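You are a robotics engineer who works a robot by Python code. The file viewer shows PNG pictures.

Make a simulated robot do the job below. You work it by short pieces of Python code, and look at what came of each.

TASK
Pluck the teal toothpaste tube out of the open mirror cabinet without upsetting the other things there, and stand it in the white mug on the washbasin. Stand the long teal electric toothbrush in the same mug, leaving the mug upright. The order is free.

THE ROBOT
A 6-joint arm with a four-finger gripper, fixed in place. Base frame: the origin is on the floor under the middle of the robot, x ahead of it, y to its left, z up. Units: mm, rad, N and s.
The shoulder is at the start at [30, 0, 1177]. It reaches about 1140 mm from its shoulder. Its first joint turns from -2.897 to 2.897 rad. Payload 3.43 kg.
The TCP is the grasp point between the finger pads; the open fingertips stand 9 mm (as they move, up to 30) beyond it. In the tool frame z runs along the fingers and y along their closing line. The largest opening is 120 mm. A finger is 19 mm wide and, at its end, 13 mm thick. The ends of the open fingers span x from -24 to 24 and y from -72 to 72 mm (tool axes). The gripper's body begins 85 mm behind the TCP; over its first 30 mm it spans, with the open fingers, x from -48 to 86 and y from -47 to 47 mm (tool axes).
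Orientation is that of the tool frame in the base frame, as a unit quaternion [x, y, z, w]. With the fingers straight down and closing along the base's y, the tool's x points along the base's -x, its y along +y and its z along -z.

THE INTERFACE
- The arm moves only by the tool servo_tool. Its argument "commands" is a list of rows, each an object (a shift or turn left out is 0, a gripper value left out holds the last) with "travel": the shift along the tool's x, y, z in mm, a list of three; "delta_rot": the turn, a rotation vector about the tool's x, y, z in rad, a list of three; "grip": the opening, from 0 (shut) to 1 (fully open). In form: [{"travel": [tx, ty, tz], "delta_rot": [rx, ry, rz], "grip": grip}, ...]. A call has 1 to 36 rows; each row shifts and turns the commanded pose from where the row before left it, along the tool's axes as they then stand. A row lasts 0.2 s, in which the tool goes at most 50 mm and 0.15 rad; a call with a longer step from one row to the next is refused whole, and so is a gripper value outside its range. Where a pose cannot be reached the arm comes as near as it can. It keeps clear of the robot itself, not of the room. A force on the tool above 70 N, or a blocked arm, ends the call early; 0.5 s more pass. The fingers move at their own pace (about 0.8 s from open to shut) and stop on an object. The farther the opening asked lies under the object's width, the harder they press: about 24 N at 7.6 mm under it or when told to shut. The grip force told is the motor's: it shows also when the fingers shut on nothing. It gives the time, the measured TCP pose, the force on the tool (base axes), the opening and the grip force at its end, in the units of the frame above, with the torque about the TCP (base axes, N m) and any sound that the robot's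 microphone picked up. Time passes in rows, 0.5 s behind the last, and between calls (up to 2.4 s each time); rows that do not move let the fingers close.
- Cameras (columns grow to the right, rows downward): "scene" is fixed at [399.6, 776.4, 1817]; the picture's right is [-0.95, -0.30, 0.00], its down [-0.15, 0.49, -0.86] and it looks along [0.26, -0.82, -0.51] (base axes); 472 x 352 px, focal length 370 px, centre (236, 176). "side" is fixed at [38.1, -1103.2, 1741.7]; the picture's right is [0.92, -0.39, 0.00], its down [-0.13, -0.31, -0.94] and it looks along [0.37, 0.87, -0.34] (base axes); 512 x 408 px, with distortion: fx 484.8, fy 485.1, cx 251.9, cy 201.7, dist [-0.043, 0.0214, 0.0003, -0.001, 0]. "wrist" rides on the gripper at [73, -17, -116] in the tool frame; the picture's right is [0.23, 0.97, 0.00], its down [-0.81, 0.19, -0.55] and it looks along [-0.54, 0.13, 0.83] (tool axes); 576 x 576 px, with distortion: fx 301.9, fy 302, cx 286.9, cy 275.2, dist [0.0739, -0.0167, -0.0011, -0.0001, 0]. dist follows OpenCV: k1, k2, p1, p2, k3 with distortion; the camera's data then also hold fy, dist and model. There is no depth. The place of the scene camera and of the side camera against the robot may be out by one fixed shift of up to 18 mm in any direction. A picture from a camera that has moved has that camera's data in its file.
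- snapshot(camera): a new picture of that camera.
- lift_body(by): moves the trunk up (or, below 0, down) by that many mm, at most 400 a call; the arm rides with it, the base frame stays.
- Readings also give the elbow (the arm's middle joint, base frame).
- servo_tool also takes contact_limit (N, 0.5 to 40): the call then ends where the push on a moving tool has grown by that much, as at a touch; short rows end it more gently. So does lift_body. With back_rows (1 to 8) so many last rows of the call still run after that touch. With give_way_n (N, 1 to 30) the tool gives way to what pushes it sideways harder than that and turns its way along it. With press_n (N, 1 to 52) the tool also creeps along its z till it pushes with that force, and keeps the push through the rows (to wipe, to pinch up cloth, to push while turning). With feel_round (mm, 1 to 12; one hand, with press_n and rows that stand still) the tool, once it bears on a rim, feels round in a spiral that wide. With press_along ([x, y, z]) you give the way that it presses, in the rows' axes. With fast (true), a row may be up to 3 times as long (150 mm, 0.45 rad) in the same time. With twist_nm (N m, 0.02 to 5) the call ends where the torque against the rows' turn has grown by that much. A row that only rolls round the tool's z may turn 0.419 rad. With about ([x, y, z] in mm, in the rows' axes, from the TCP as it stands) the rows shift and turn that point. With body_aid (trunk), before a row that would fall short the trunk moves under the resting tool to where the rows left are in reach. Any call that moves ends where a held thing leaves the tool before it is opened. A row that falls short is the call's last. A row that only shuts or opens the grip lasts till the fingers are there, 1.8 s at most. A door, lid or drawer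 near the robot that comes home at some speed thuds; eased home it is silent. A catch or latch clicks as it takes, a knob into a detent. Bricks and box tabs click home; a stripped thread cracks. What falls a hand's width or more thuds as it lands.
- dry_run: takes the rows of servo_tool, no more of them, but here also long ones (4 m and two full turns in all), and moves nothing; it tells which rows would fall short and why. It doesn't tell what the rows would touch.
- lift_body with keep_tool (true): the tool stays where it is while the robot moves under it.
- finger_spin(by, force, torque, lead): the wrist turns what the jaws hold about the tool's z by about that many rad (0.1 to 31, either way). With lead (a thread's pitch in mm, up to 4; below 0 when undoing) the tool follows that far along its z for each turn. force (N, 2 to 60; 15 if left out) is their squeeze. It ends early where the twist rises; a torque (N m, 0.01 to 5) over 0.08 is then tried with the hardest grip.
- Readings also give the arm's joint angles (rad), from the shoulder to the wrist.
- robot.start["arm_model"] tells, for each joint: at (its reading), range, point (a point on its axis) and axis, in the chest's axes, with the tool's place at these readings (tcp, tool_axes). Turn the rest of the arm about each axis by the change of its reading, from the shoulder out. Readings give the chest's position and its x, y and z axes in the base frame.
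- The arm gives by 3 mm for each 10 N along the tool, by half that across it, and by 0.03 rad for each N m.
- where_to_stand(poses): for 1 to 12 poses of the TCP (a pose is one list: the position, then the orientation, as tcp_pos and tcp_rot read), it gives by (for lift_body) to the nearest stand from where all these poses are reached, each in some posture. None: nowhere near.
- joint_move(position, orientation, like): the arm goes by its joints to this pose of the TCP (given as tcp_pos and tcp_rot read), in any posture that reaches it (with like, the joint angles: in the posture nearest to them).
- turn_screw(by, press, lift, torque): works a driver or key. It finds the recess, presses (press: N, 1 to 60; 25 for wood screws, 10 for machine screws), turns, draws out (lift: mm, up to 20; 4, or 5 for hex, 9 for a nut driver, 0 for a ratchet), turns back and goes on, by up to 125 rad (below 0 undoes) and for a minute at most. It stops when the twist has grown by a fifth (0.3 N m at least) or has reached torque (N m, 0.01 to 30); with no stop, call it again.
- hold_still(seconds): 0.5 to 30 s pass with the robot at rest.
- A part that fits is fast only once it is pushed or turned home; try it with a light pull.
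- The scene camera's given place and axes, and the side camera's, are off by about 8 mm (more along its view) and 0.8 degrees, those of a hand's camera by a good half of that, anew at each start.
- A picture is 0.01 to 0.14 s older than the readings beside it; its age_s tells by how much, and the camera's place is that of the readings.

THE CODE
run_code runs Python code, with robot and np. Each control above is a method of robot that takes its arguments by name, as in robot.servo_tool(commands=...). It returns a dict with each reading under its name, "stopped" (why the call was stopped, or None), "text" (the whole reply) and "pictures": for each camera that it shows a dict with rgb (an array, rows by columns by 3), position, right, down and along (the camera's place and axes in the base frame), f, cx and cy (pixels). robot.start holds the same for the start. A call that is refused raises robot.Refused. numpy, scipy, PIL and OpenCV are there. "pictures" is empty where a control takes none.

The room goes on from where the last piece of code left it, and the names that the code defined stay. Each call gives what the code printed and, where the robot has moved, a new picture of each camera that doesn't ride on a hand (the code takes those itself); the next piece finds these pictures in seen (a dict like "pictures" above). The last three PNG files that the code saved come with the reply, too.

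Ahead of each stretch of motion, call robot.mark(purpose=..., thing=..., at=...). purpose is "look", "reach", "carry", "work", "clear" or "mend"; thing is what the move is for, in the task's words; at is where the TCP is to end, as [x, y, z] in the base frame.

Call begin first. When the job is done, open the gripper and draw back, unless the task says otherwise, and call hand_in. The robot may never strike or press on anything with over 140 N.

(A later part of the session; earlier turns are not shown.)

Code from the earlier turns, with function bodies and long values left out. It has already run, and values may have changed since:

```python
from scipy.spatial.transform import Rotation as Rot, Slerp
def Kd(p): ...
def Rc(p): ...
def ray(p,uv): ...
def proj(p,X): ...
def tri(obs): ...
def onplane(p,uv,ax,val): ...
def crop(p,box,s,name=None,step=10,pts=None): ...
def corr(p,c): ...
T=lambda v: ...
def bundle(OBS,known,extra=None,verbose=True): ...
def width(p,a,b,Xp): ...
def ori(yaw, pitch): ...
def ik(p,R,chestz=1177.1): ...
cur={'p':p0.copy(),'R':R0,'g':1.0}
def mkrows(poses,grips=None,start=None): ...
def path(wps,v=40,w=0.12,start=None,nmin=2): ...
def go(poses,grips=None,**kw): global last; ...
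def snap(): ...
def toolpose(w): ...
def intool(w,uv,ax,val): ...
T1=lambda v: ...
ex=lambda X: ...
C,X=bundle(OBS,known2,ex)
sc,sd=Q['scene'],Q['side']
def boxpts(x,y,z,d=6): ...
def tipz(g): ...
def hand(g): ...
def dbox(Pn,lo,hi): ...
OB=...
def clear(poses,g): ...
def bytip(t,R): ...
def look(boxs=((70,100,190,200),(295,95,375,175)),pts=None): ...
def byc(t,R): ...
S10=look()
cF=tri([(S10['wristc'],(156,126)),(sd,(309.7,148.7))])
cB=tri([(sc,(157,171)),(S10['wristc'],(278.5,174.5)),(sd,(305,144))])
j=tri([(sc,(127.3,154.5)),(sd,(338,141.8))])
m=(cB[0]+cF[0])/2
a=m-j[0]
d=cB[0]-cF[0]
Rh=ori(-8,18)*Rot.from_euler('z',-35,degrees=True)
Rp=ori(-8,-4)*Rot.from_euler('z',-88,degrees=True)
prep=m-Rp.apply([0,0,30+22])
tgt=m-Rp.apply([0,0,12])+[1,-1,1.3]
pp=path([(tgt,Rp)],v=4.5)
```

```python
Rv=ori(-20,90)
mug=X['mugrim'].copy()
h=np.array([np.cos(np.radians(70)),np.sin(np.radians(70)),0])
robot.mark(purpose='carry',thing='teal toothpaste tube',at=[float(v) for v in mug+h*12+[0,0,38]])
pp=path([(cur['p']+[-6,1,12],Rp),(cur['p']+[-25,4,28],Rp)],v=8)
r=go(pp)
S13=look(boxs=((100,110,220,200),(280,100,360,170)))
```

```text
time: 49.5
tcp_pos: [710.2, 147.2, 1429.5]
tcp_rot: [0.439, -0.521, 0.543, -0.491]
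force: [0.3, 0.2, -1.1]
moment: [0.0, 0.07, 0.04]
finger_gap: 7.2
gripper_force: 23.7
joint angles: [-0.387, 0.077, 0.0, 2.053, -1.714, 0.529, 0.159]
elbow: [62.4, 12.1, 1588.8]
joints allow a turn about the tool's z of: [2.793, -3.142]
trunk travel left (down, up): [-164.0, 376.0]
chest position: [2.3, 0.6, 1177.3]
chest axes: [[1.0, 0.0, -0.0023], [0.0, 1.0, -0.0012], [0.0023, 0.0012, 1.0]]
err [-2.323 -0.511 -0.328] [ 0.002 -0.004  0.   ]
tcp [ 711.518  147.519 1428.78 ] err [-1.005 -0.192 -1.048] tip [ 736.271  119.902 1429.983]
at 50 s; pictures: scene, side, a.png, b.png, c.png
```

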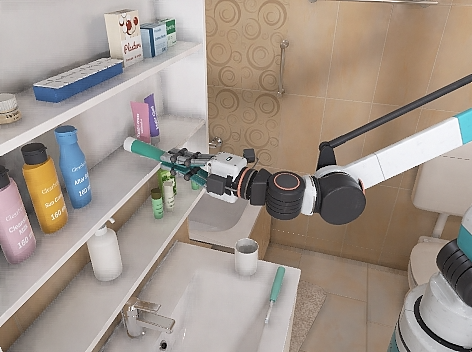

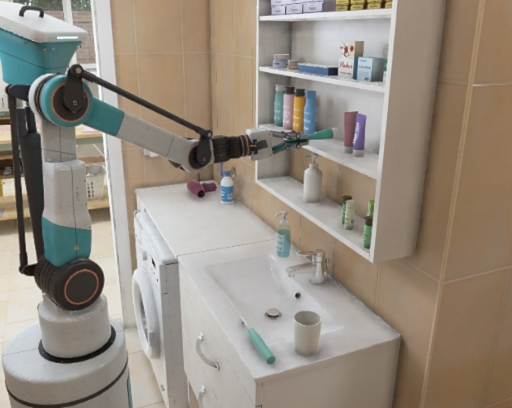

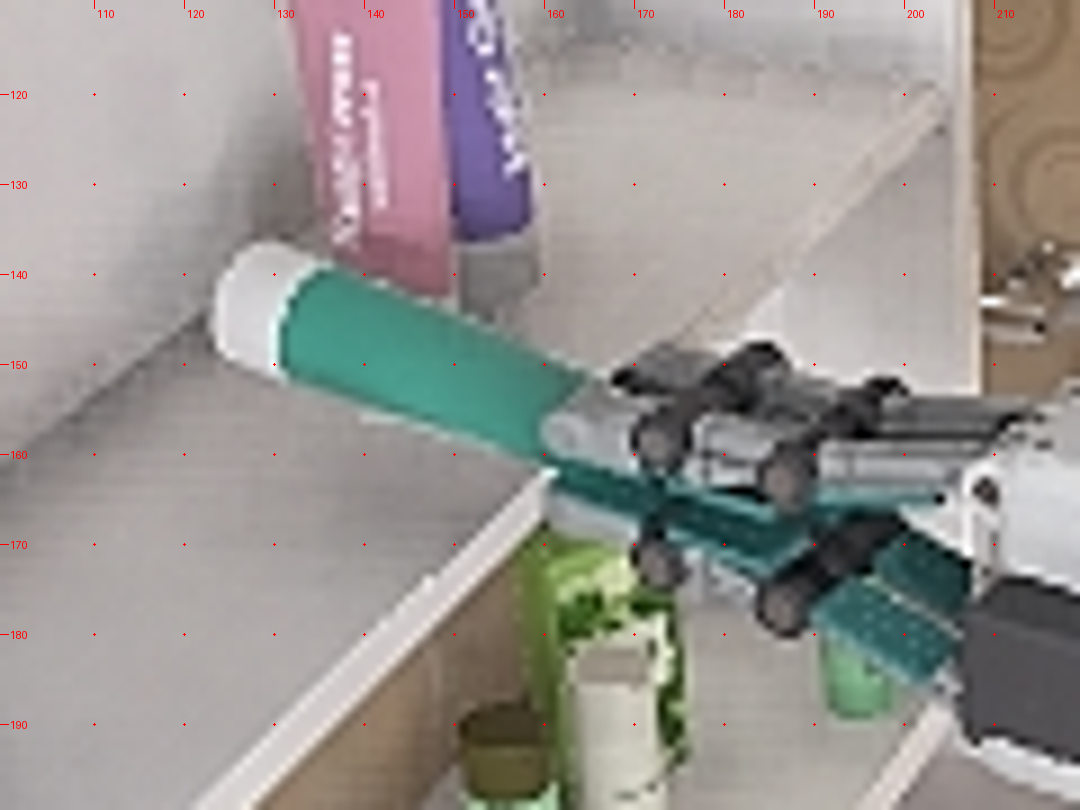

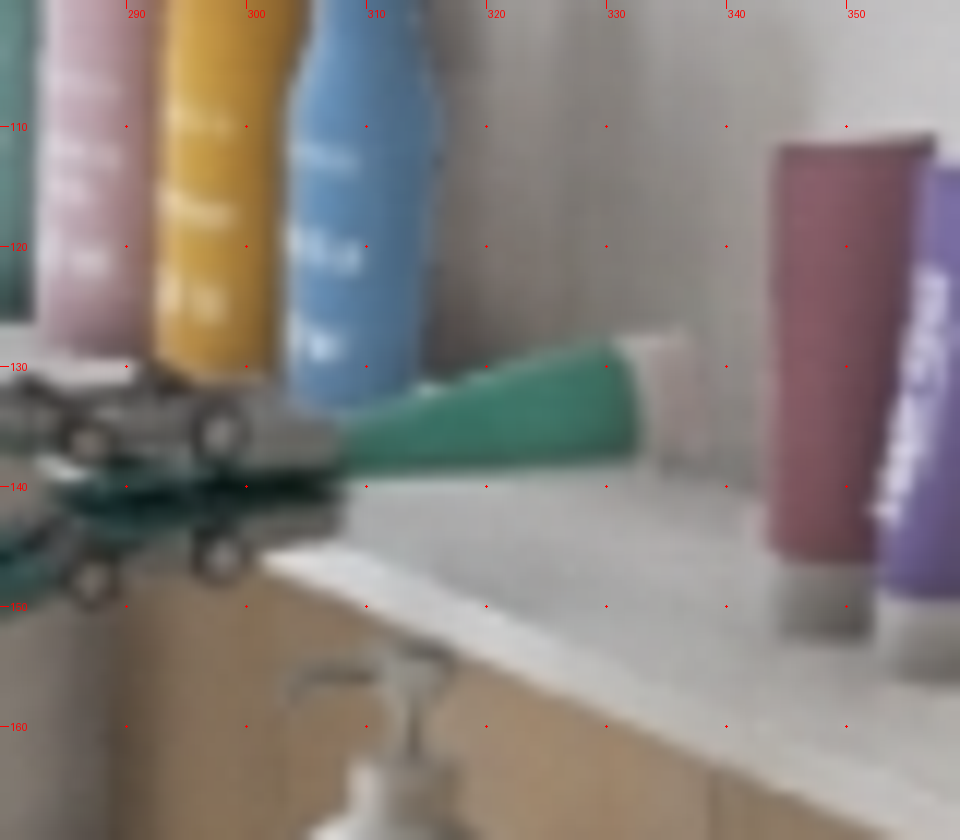

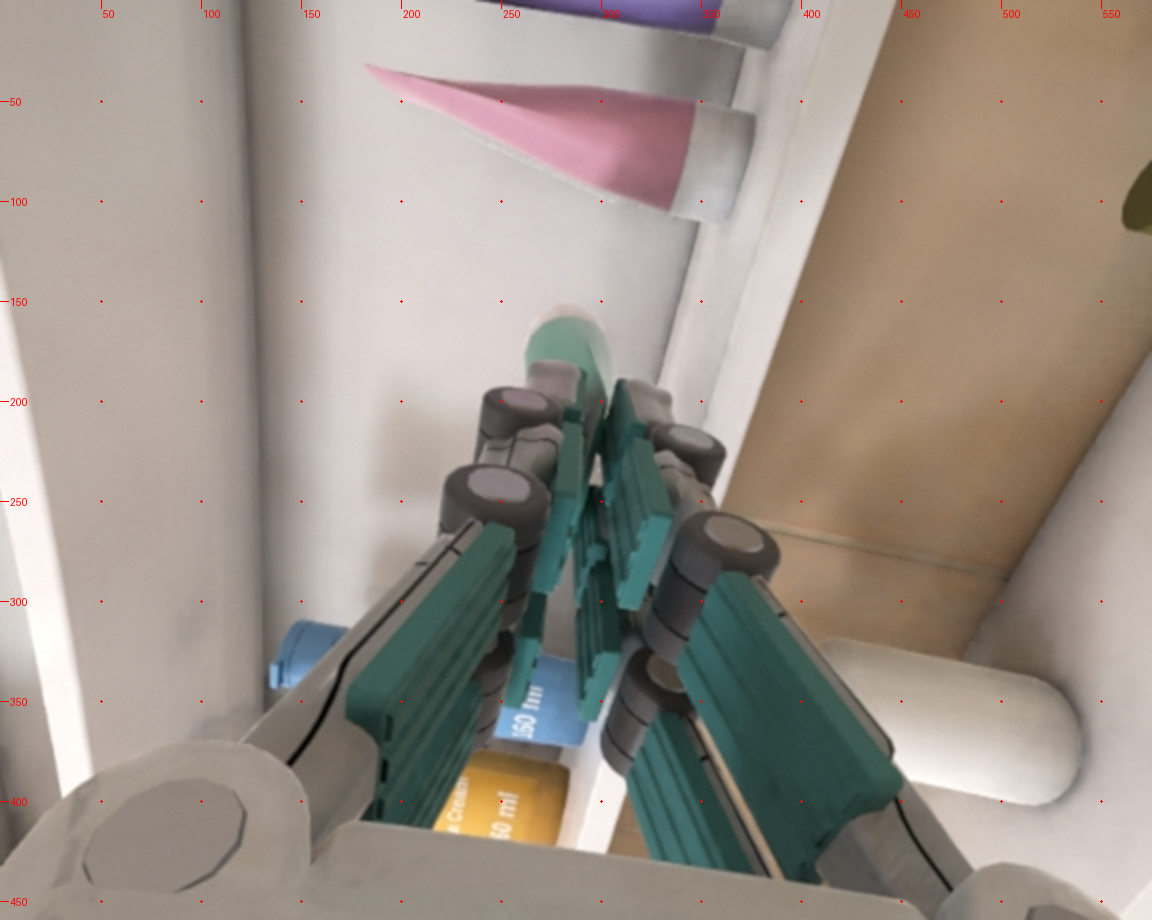

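```python
OB.pop('tube')
over=mug+h*6+[0,0,132+35]
sl=Slerp([0,1],Rot.concatenate([Rp,Rv]))
pp=path([([625,155,1432],Rp),([590,90,1385],sl(0.35)),([605,-50,1265],sl(0.8)),(over,Rv)],v=24,w=0.095)
print(len(pp),clear(pp,7))
for p,R in pp[::2]: print((p+R.apply([0,0,133])).round(),ik(p,R))
t=robot.dry_run(commands=mkrows(pp+[(over-[0,0,135],Rv)]))['text'];print(t)
assert 'every row' in t
r=go(pp)
S14=look(boxs=((200,160,300,290),(260,230,350,365)))
```

```text
30 {'wall': 167.6, 'shelf': 42.6, 'upper': 148.6, 'low': 84.2, 'cabside': 107.1, 'pink': 95.8, 'blue': 136.3, 'basin': 239.0, 'tap': 303.3}
[ 836.  131. 1440.] [-0.398  0.075  2.055 -1.706  0.542  0.151]
[ 787.  135. 1441.] [-0.453 -0.027  2.053 -1.695  0.596  0.138]
[ 754.  134. 1439.] [-0.499 -0.098  2.038 -1.664  0.656  0.124]
[ 737.  113. 1420.] [-0.549 -0.117  1.976 -1.502  0.815  0.113]
[ 721.   85. 1393.] [-0.561 -0.126  1.927 -1.363  0.936  0.134]
[ 707.   55. 1362.] [-0.543 -0.127  1.885 -1.225  1.023  0.163]
[ 694.   29. 1330.] [-0.502 -0.115  1.847 -1.085  1.089  0.189]
[ 683.    4. 1298.] [-0.443 -0.093  1.813 -0.94   1.138  0.206]
[ 671.  -21. 1264.] [-0.362 -0.065  1.792 -0.789  1.175  0.207]
[ 660.  -44. 1228.] [-0.267 -0.026  1.785 -0.636  1.213  0.193]
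[ 649.  -65. 1191.] [-0.166  0.025  1.794 -0.485  1.261  0.172]
[ 639.  -82. 1154.] [-0.067  0.091  1.817 -0.341  1.325  0.154]
[ 630.  -94. 1116.] [ 0.024  0.169  1.86  -0.216  1.399  0.145]
[ 626. -103. 1071.] [ 0.108  0.268  1.929 -0.103  1.482  0.148]
[ 623. -110. 1032.] [ 0.174  0.365  1.995 -0.014  1.558  0.161]
every row is in reach
time: 56.5
tcp_pos: [622.7, -112.2, 1159.4]
tcp_rot: [0.174, 0.985, -0.002, 0.0]
force: [0.5, -0.6, -1.5]
moment: [0.02, 0.03, 0.02]
finger_gap: 7.2
gripper_force: 23.8
joint angles: [0.187, 0.368, 0.0, 2.004, -0.003, 1.569, 0.161]
elbow: [176.8, -27.0, 1566.2]
joints allow a turn about the tool's z of: [2.793, -3.142]
trunk travel left (down, up): [-164.0, 376.0]
chest position: [3.0, -0.8, 1176.2]
chest axes: [[1.0, 0.0, -0.003], [0.0, 1.0, -0.0001], [0.003, 0.0001, 1.0]]
err [-0.545 -1.442  1.278] [ 0.004 -0.001  0.001]
tcp [ 623.603 -112.147 1157.946] err [ 0.358 -1.389 -0.177] tip [ 600.994 -104.128 1129.636]
at 57 s; pictures: scene, side, a.png, b.png, c.png
```

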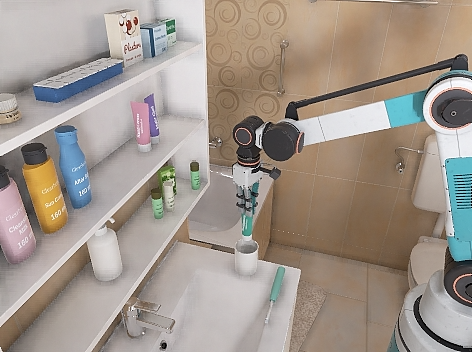

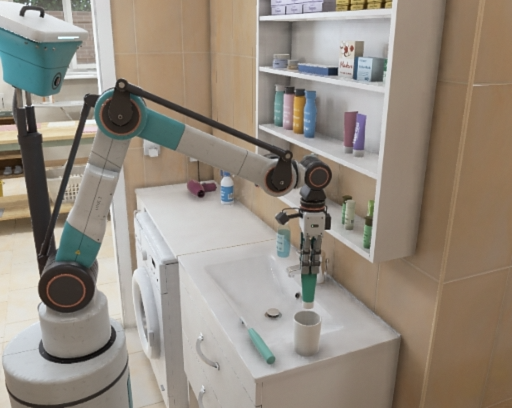

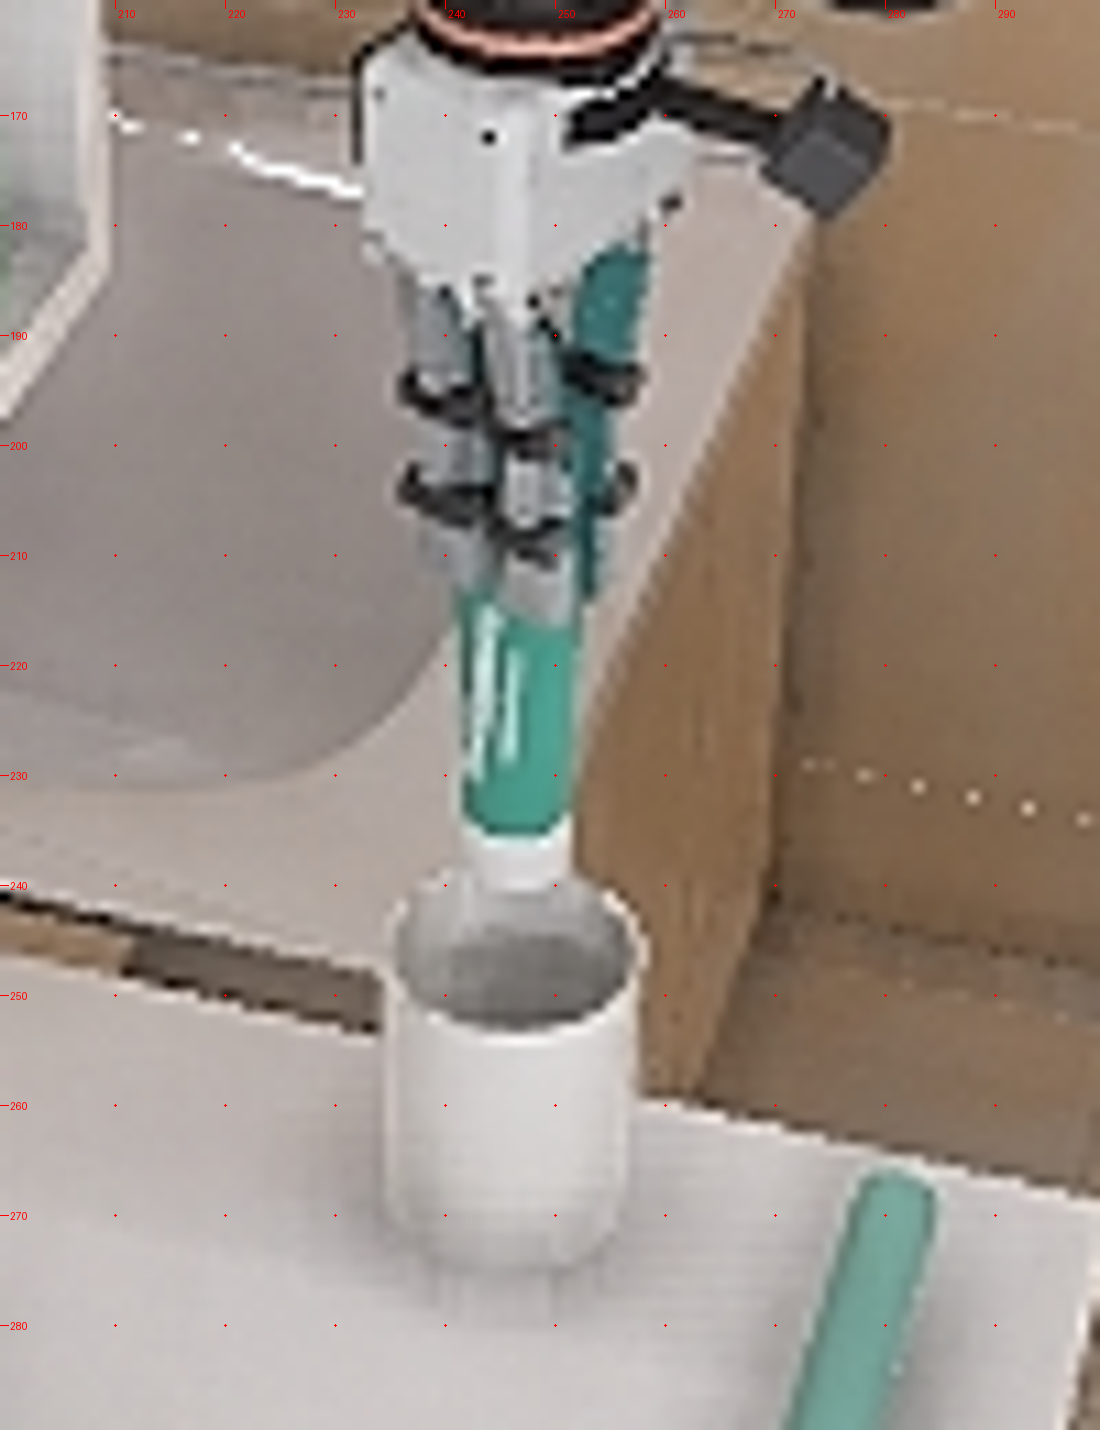

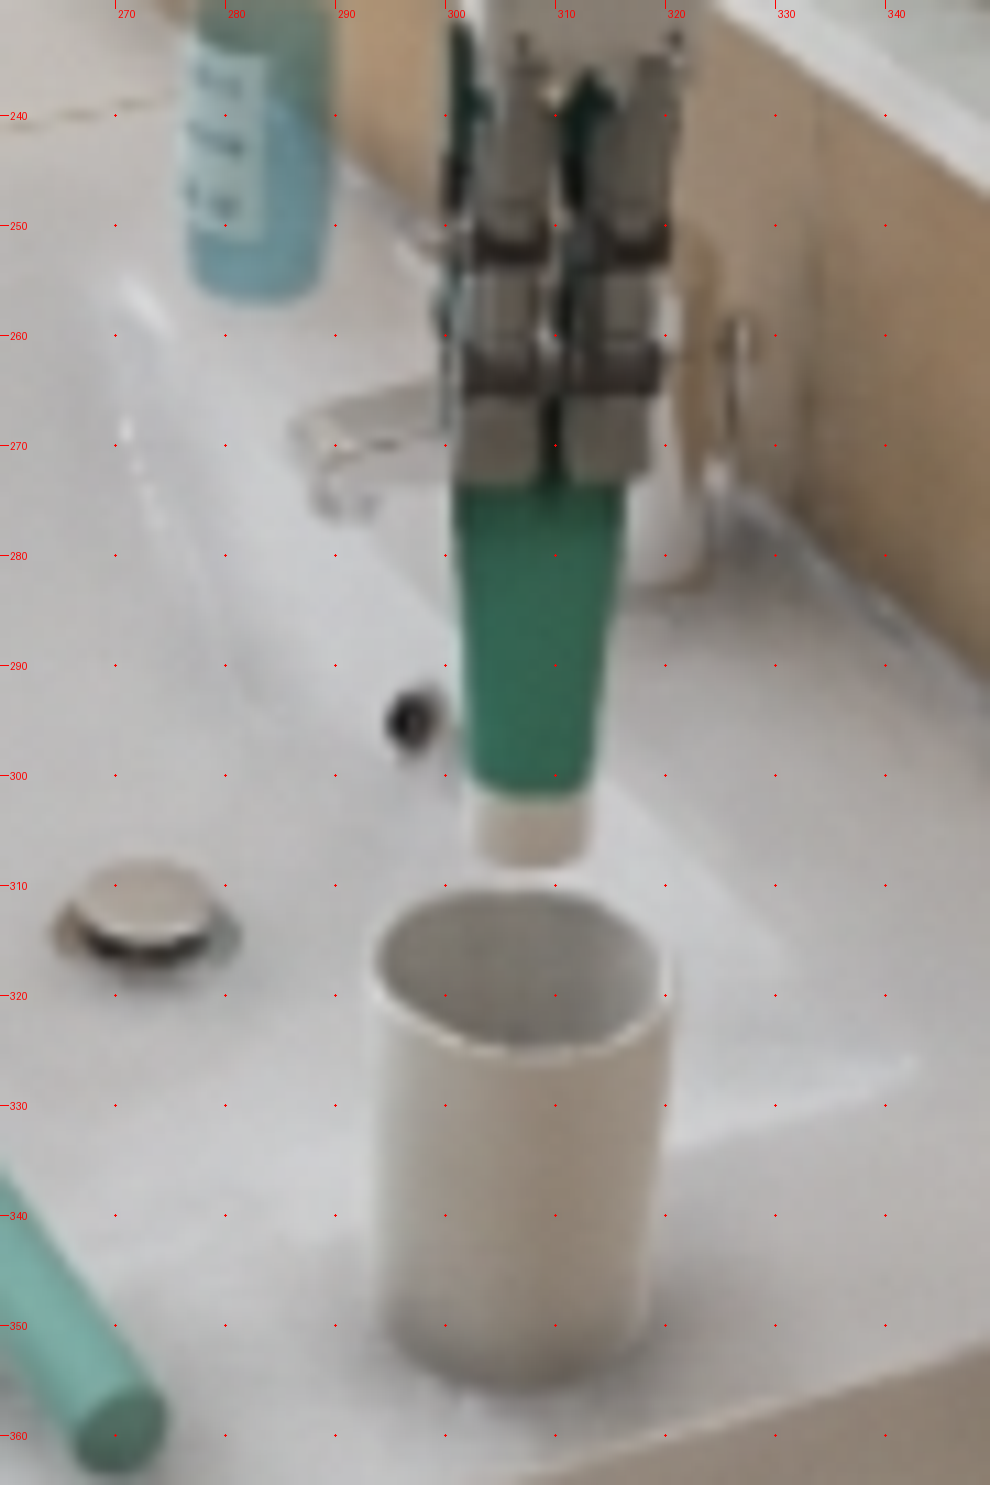

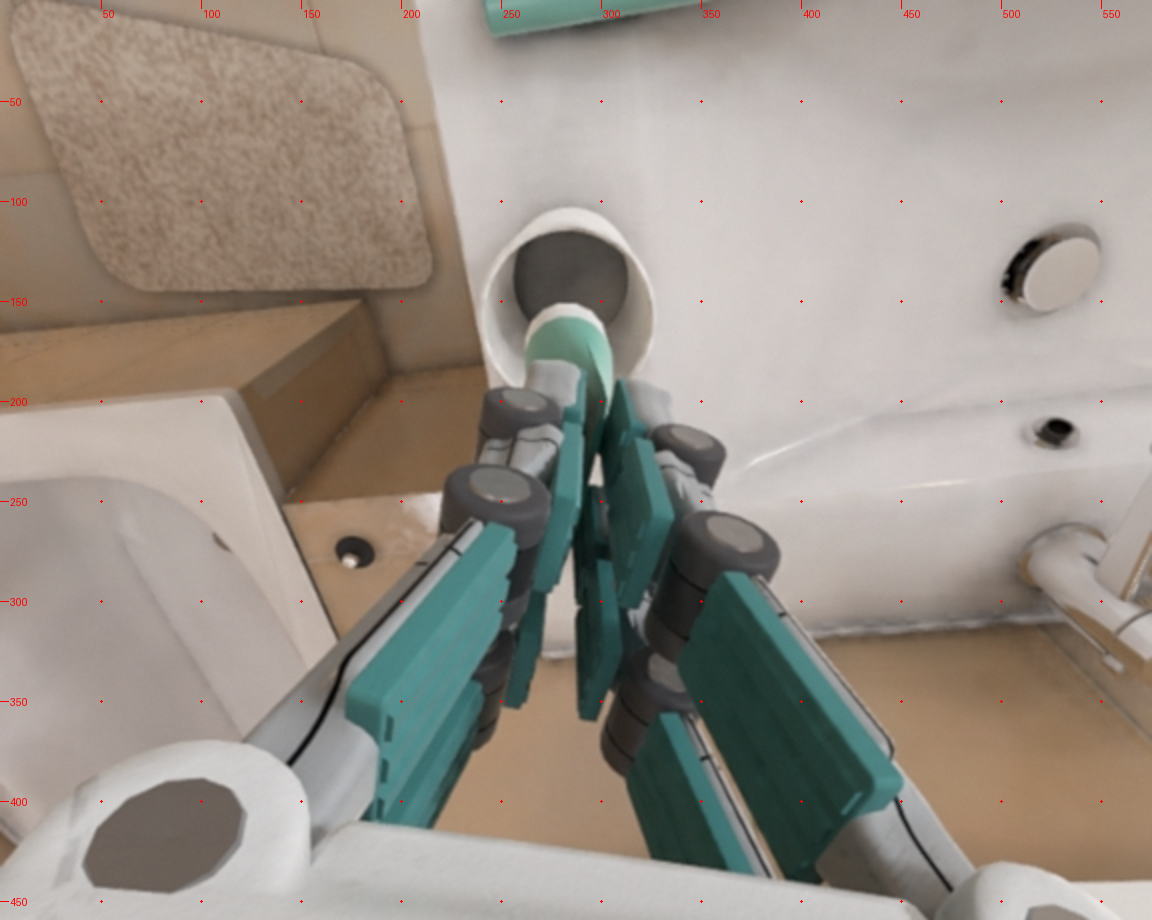

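```python
def circ(c,r,n=36): 
    t=np.linspace(0,2*np.pi,n,endpoint=False); return np.array(c)+r*np.c_[np.cos(t),np.sin(t),0*t]
W=S14['wristc']
crop(W,(230,95,340,205),11,'a.png',pts=np.vstack([circ(mug,36),circ([mug[0],mug[1],896],31)]))
jt=tri([(sc,(246.3,233)),(sd,(307.8,299.3))]);print(jt,S14['R'].inv().apply(jt[0]-S14['p']))
print(proj(W,[X['overflow'],X['plug'],X['basinBack'],jt[0]]))
```

```text
(array([ 622.625, -114.802, 1046.36 ]), [0.4, 0.4]) [  0.063  -2.271 111.599]
[[527.721 217.236]
 [531.385 138.671]
 [272.072 326.872]
 [285.448 182.331]]
at 57 s; pictures: a.png
```

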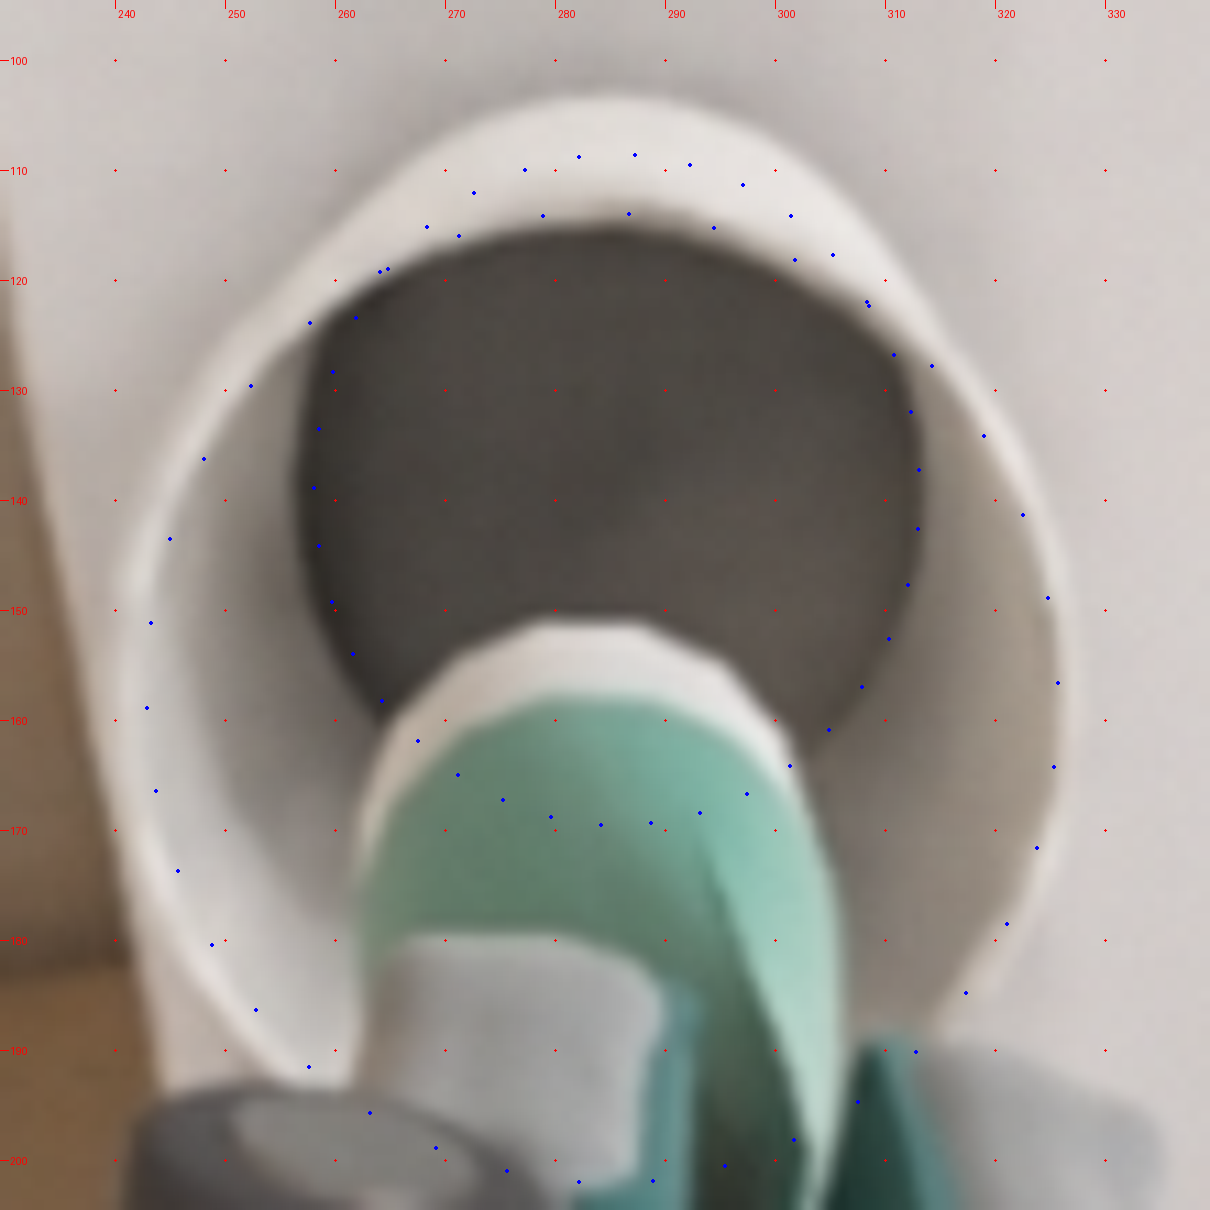

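```python
mug=np.array([621.0,-117.0,991.0])
offc=np.array([0.8,1.0,0])
mz=lambda o,z: np.array([mug[0],mug[1],z])+h*o+offc
r=go(path([(mz(13,1062),Rv)],v=14))
pp=path([(mz(17,1045),Rv),(mz(18,1034),Rv),(mz(18,1022),Rv)],v=2.2)
r=go(pp,contact_limit=2.5)
S15=look(boxs=((200,190,300,290),(260,270,350,365)))
```

```text
time: 58.6
tcp_pos: [625.1, -105.2, 1062.1]
tcp_rot: [0.174, 0.985, -0.002, 0.0]
force: [-0.5, 0.6, -0.8]
moment: [0.02, -0.02, 0.01]
finger_gap: 7.2
gripper_force: 24.0
joint angles: [0.175, 0.494, 0.0, 2.232, -0.003, 1.567, 0.173]
elbow: [223.9, -34.6, 1541.1]
joints allow a turn about the tool's z of: [2.793, -3.142]
trunk travel left (down, up): [-164.0, 376.0]
chest position: [3.3, -0.8, 1176.2]
chest axes: [[1.0, 0.0, -0.0032], [0.0, 1.0, -0.0001], [0.0032, 0.0001, 1.0]]
err [-1.146 -1.416  0.1  ] [ 0.004 -0.001  0.001]
time: 63.1
tcp_pos: [626.3, -99.5, 1025.6]
tcp_rot: [0.174, 0.985, -0.002, 0.0]
force: [-0.5, 0.4, 2.1]
moment: [0.01, 0.0, 0.01]
finger_gap: 7.2
gripper_force: 24.4
joint angles: [0.166, 0.553, 0.0, 2.314, -0.003, 1.569, 0.182]
elbow: [246.9, -36.0, 1530.4]
joints allow a turn about the tool's z of: [2.793, -3.142]
trunk travel left (down, up): [-164.0, 376.0]
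chest position: [3.0, -0.7, 1176.2]
chest axes: [[1.0, 0.0, -0.003], [0.0, 1.0, -0.0002], [0.003, 0.0002, 1.0]]
stopped in row 20: the force on the tool changed by as much as was asked; the commanded pose now lies on the row's line, as far along as the tool got
err [-1.656 -0.414  3.6  ] [ 0.004 -0.001  0.001]
STOPPED stopped in row 20: the force on the tool changed by as much as was asked; the commanded pose now lies on the row's line, as far along as the tool got
tcp [ 627.518  -99.401 1024.68 ] err [ 1.218  0.099 -0.92 ] tip [604.891 -91.333 996.399]
at 63 s; pictures: scene, side, a.png, b.png, c.png
```

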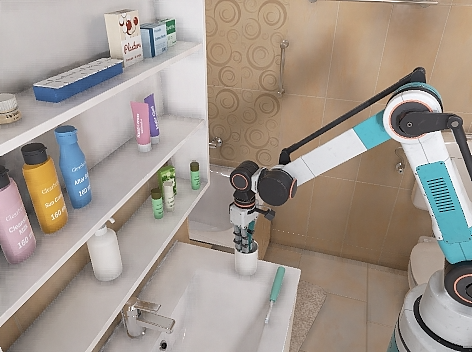

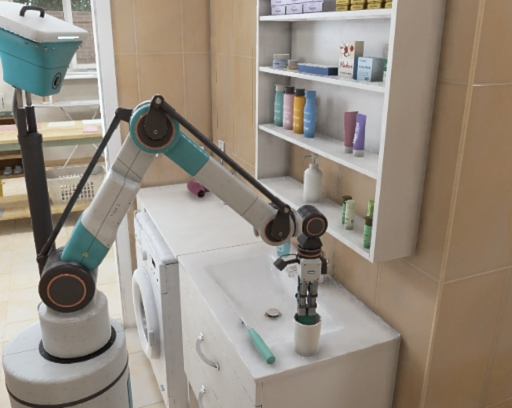

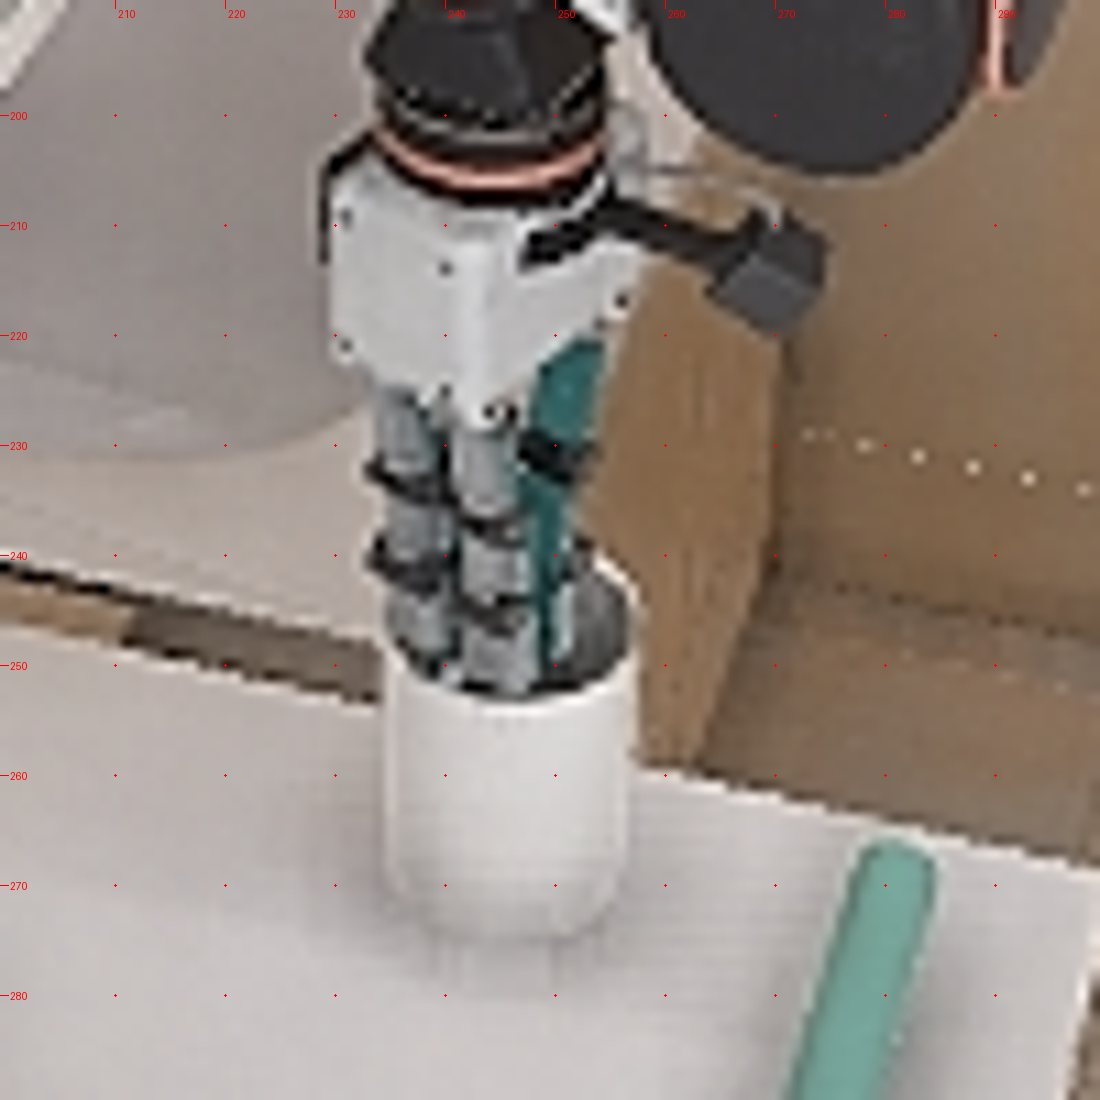

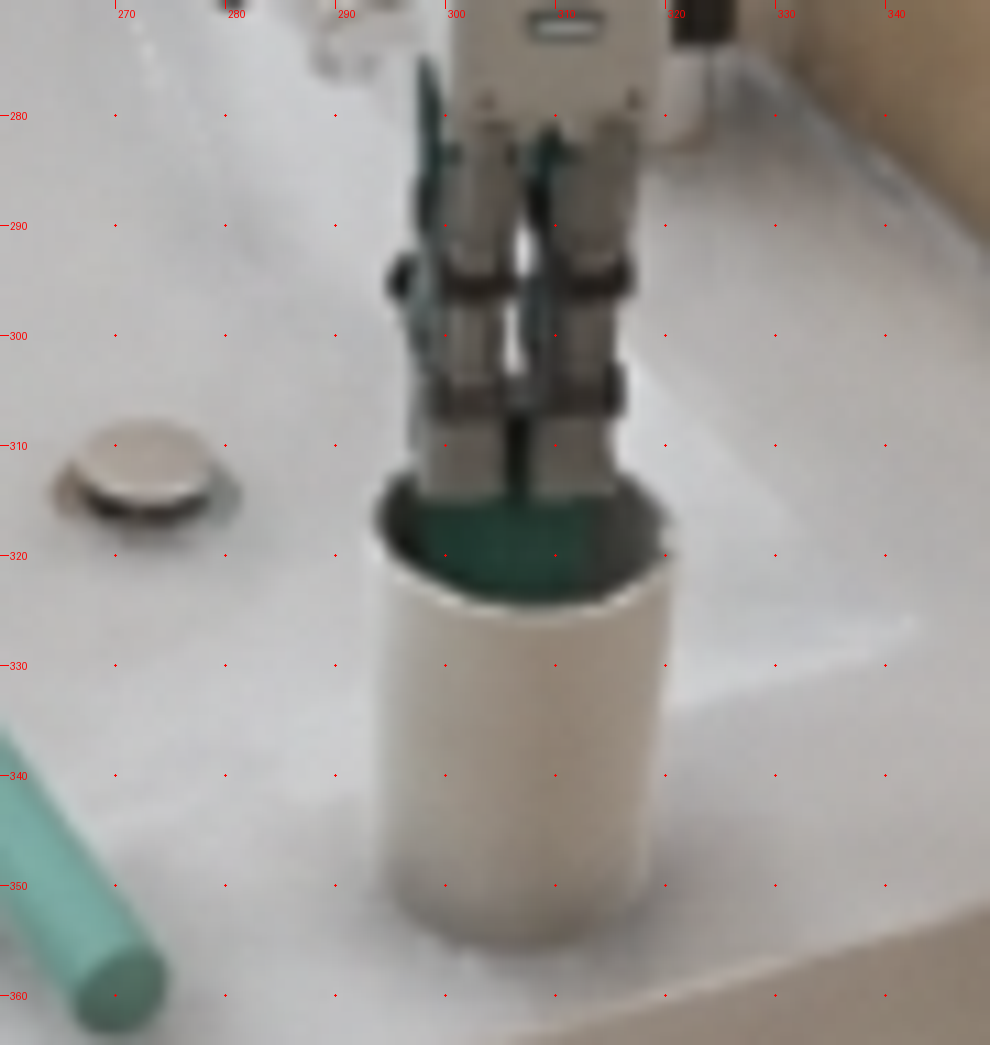

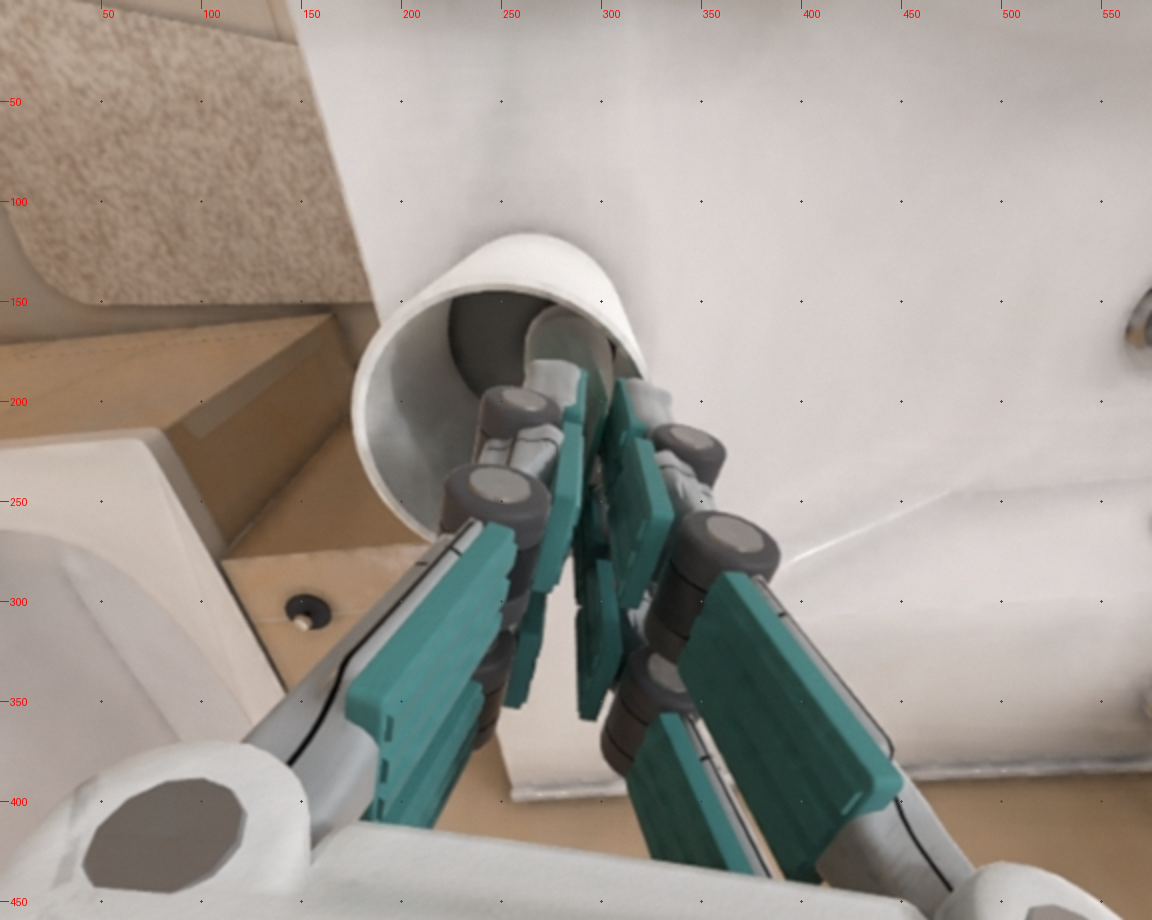

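```python
cur['p'],cur['R']=mz(18,1024.7),Rv
Rb=ori(-90,90)
Rput=ori(70,0)*Rot.from_euler('z',180,degrees=True)
up=[(cur['p']+[0,0,d],Rv) for d in (0.3,1,2,6,16,32)]
pp=path([(cur['p']+[-25,14,58],ori(-32,90)),([525,-38,1055],ori(-80,90)),([504.5,-24,990],Rb)],v=22,w=0.13,start=up[-1])
t=robot.dry_run(commands=mkrows(up+pp+[([504,-24,922],Rb),([504,-24,1000],Rb),([560,-100,1140],Rput),(mz(-17,1140),Rput),(mz(-17,1012),Rput)]))['text'];print(t,len(pp))
assert 'every row' in t
robot.mark(purpose='clear',thing='teal toothpaste tube',at=[float(v) for v in up[-1][0]])
r=go(up,grips=[0.2]+[None]*5)
robot.mark(purpose='reach',thing='teal electric toothbrush',at=[504,-24,922])
r=go(pp,grips=[None]*3+[0.46]+[None]*(len(pp)-4))
S16=look(boxs=((210,210,320,335),(225,260,345,385)),pts=[X['butt'],X['neck'],X['tip']])
```

```text
every row is in reach 14
time: 65.0
tcp_pos: [627.1, -98.3, 1057.4]
tcp_rot: [0.174, 0.985, -0.001, -0.001]
force: [0.5, -0.5, 0.3]
moment: [0.01, 0.03, -0.03]
finger_gap: 23.7
gripper_force: 0.0
joint angles: [0.164, 0.504, 0.0, 2.241, -0.003, 1.571, 0.182]
elbow: [226.9, -34.7, 1542.6]
joints allow a turn about the tool's z of: [2.793, -3.142]
trunk travel left (down, up): [-164.0, 376.0]
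chest position: [3.1, -0.7, 1176.2]
chest axes: [[1.0, 0.0, -0.003], [0.0, 1.0, -0.0001], [0.003, 0.0001, 1.0]]
err [-0.856  0.786  0.7  ] [0.002 0.002 0.001]
time: 68.3
tcp_pos: [503.2, -24.5, 989.5]
tcp_rot: [0.706, 0.708, 0.0, 0.002]
force: [0.1, 0.5, -0.1]
moment: [-0.01, 0.02, -0.01]
finger_gap: 54.8
gripper_force: 0.0
joint angles: [0.052, 0.405, 0.0, 2.578, -0.002, 1.566, 1.513]
elbow: [194.3, -7.9, 1560.0]
joints allow a turn about the tool's z of: [1.396, -4.363]
trunk travel left (down, up): [-164.0, 376.0]
chest position: [2.5, -0.3, 1176.2]
chest axes: [[1.0, 0.0, -0.0025], [0.0, 1.0, -0.0005], [0.0025, 0.0005, 1.0]]
err [-1.3 -0.5 -0.5] [-0.003 -0.003 -0.003]
tcp [503.862 -23.944 990.667] err [-0.638  0.056  0.667] tip [503.808  -0.028 962.296]
at 68 s; pictures: scene, side, a.png, b.png, c.png
```

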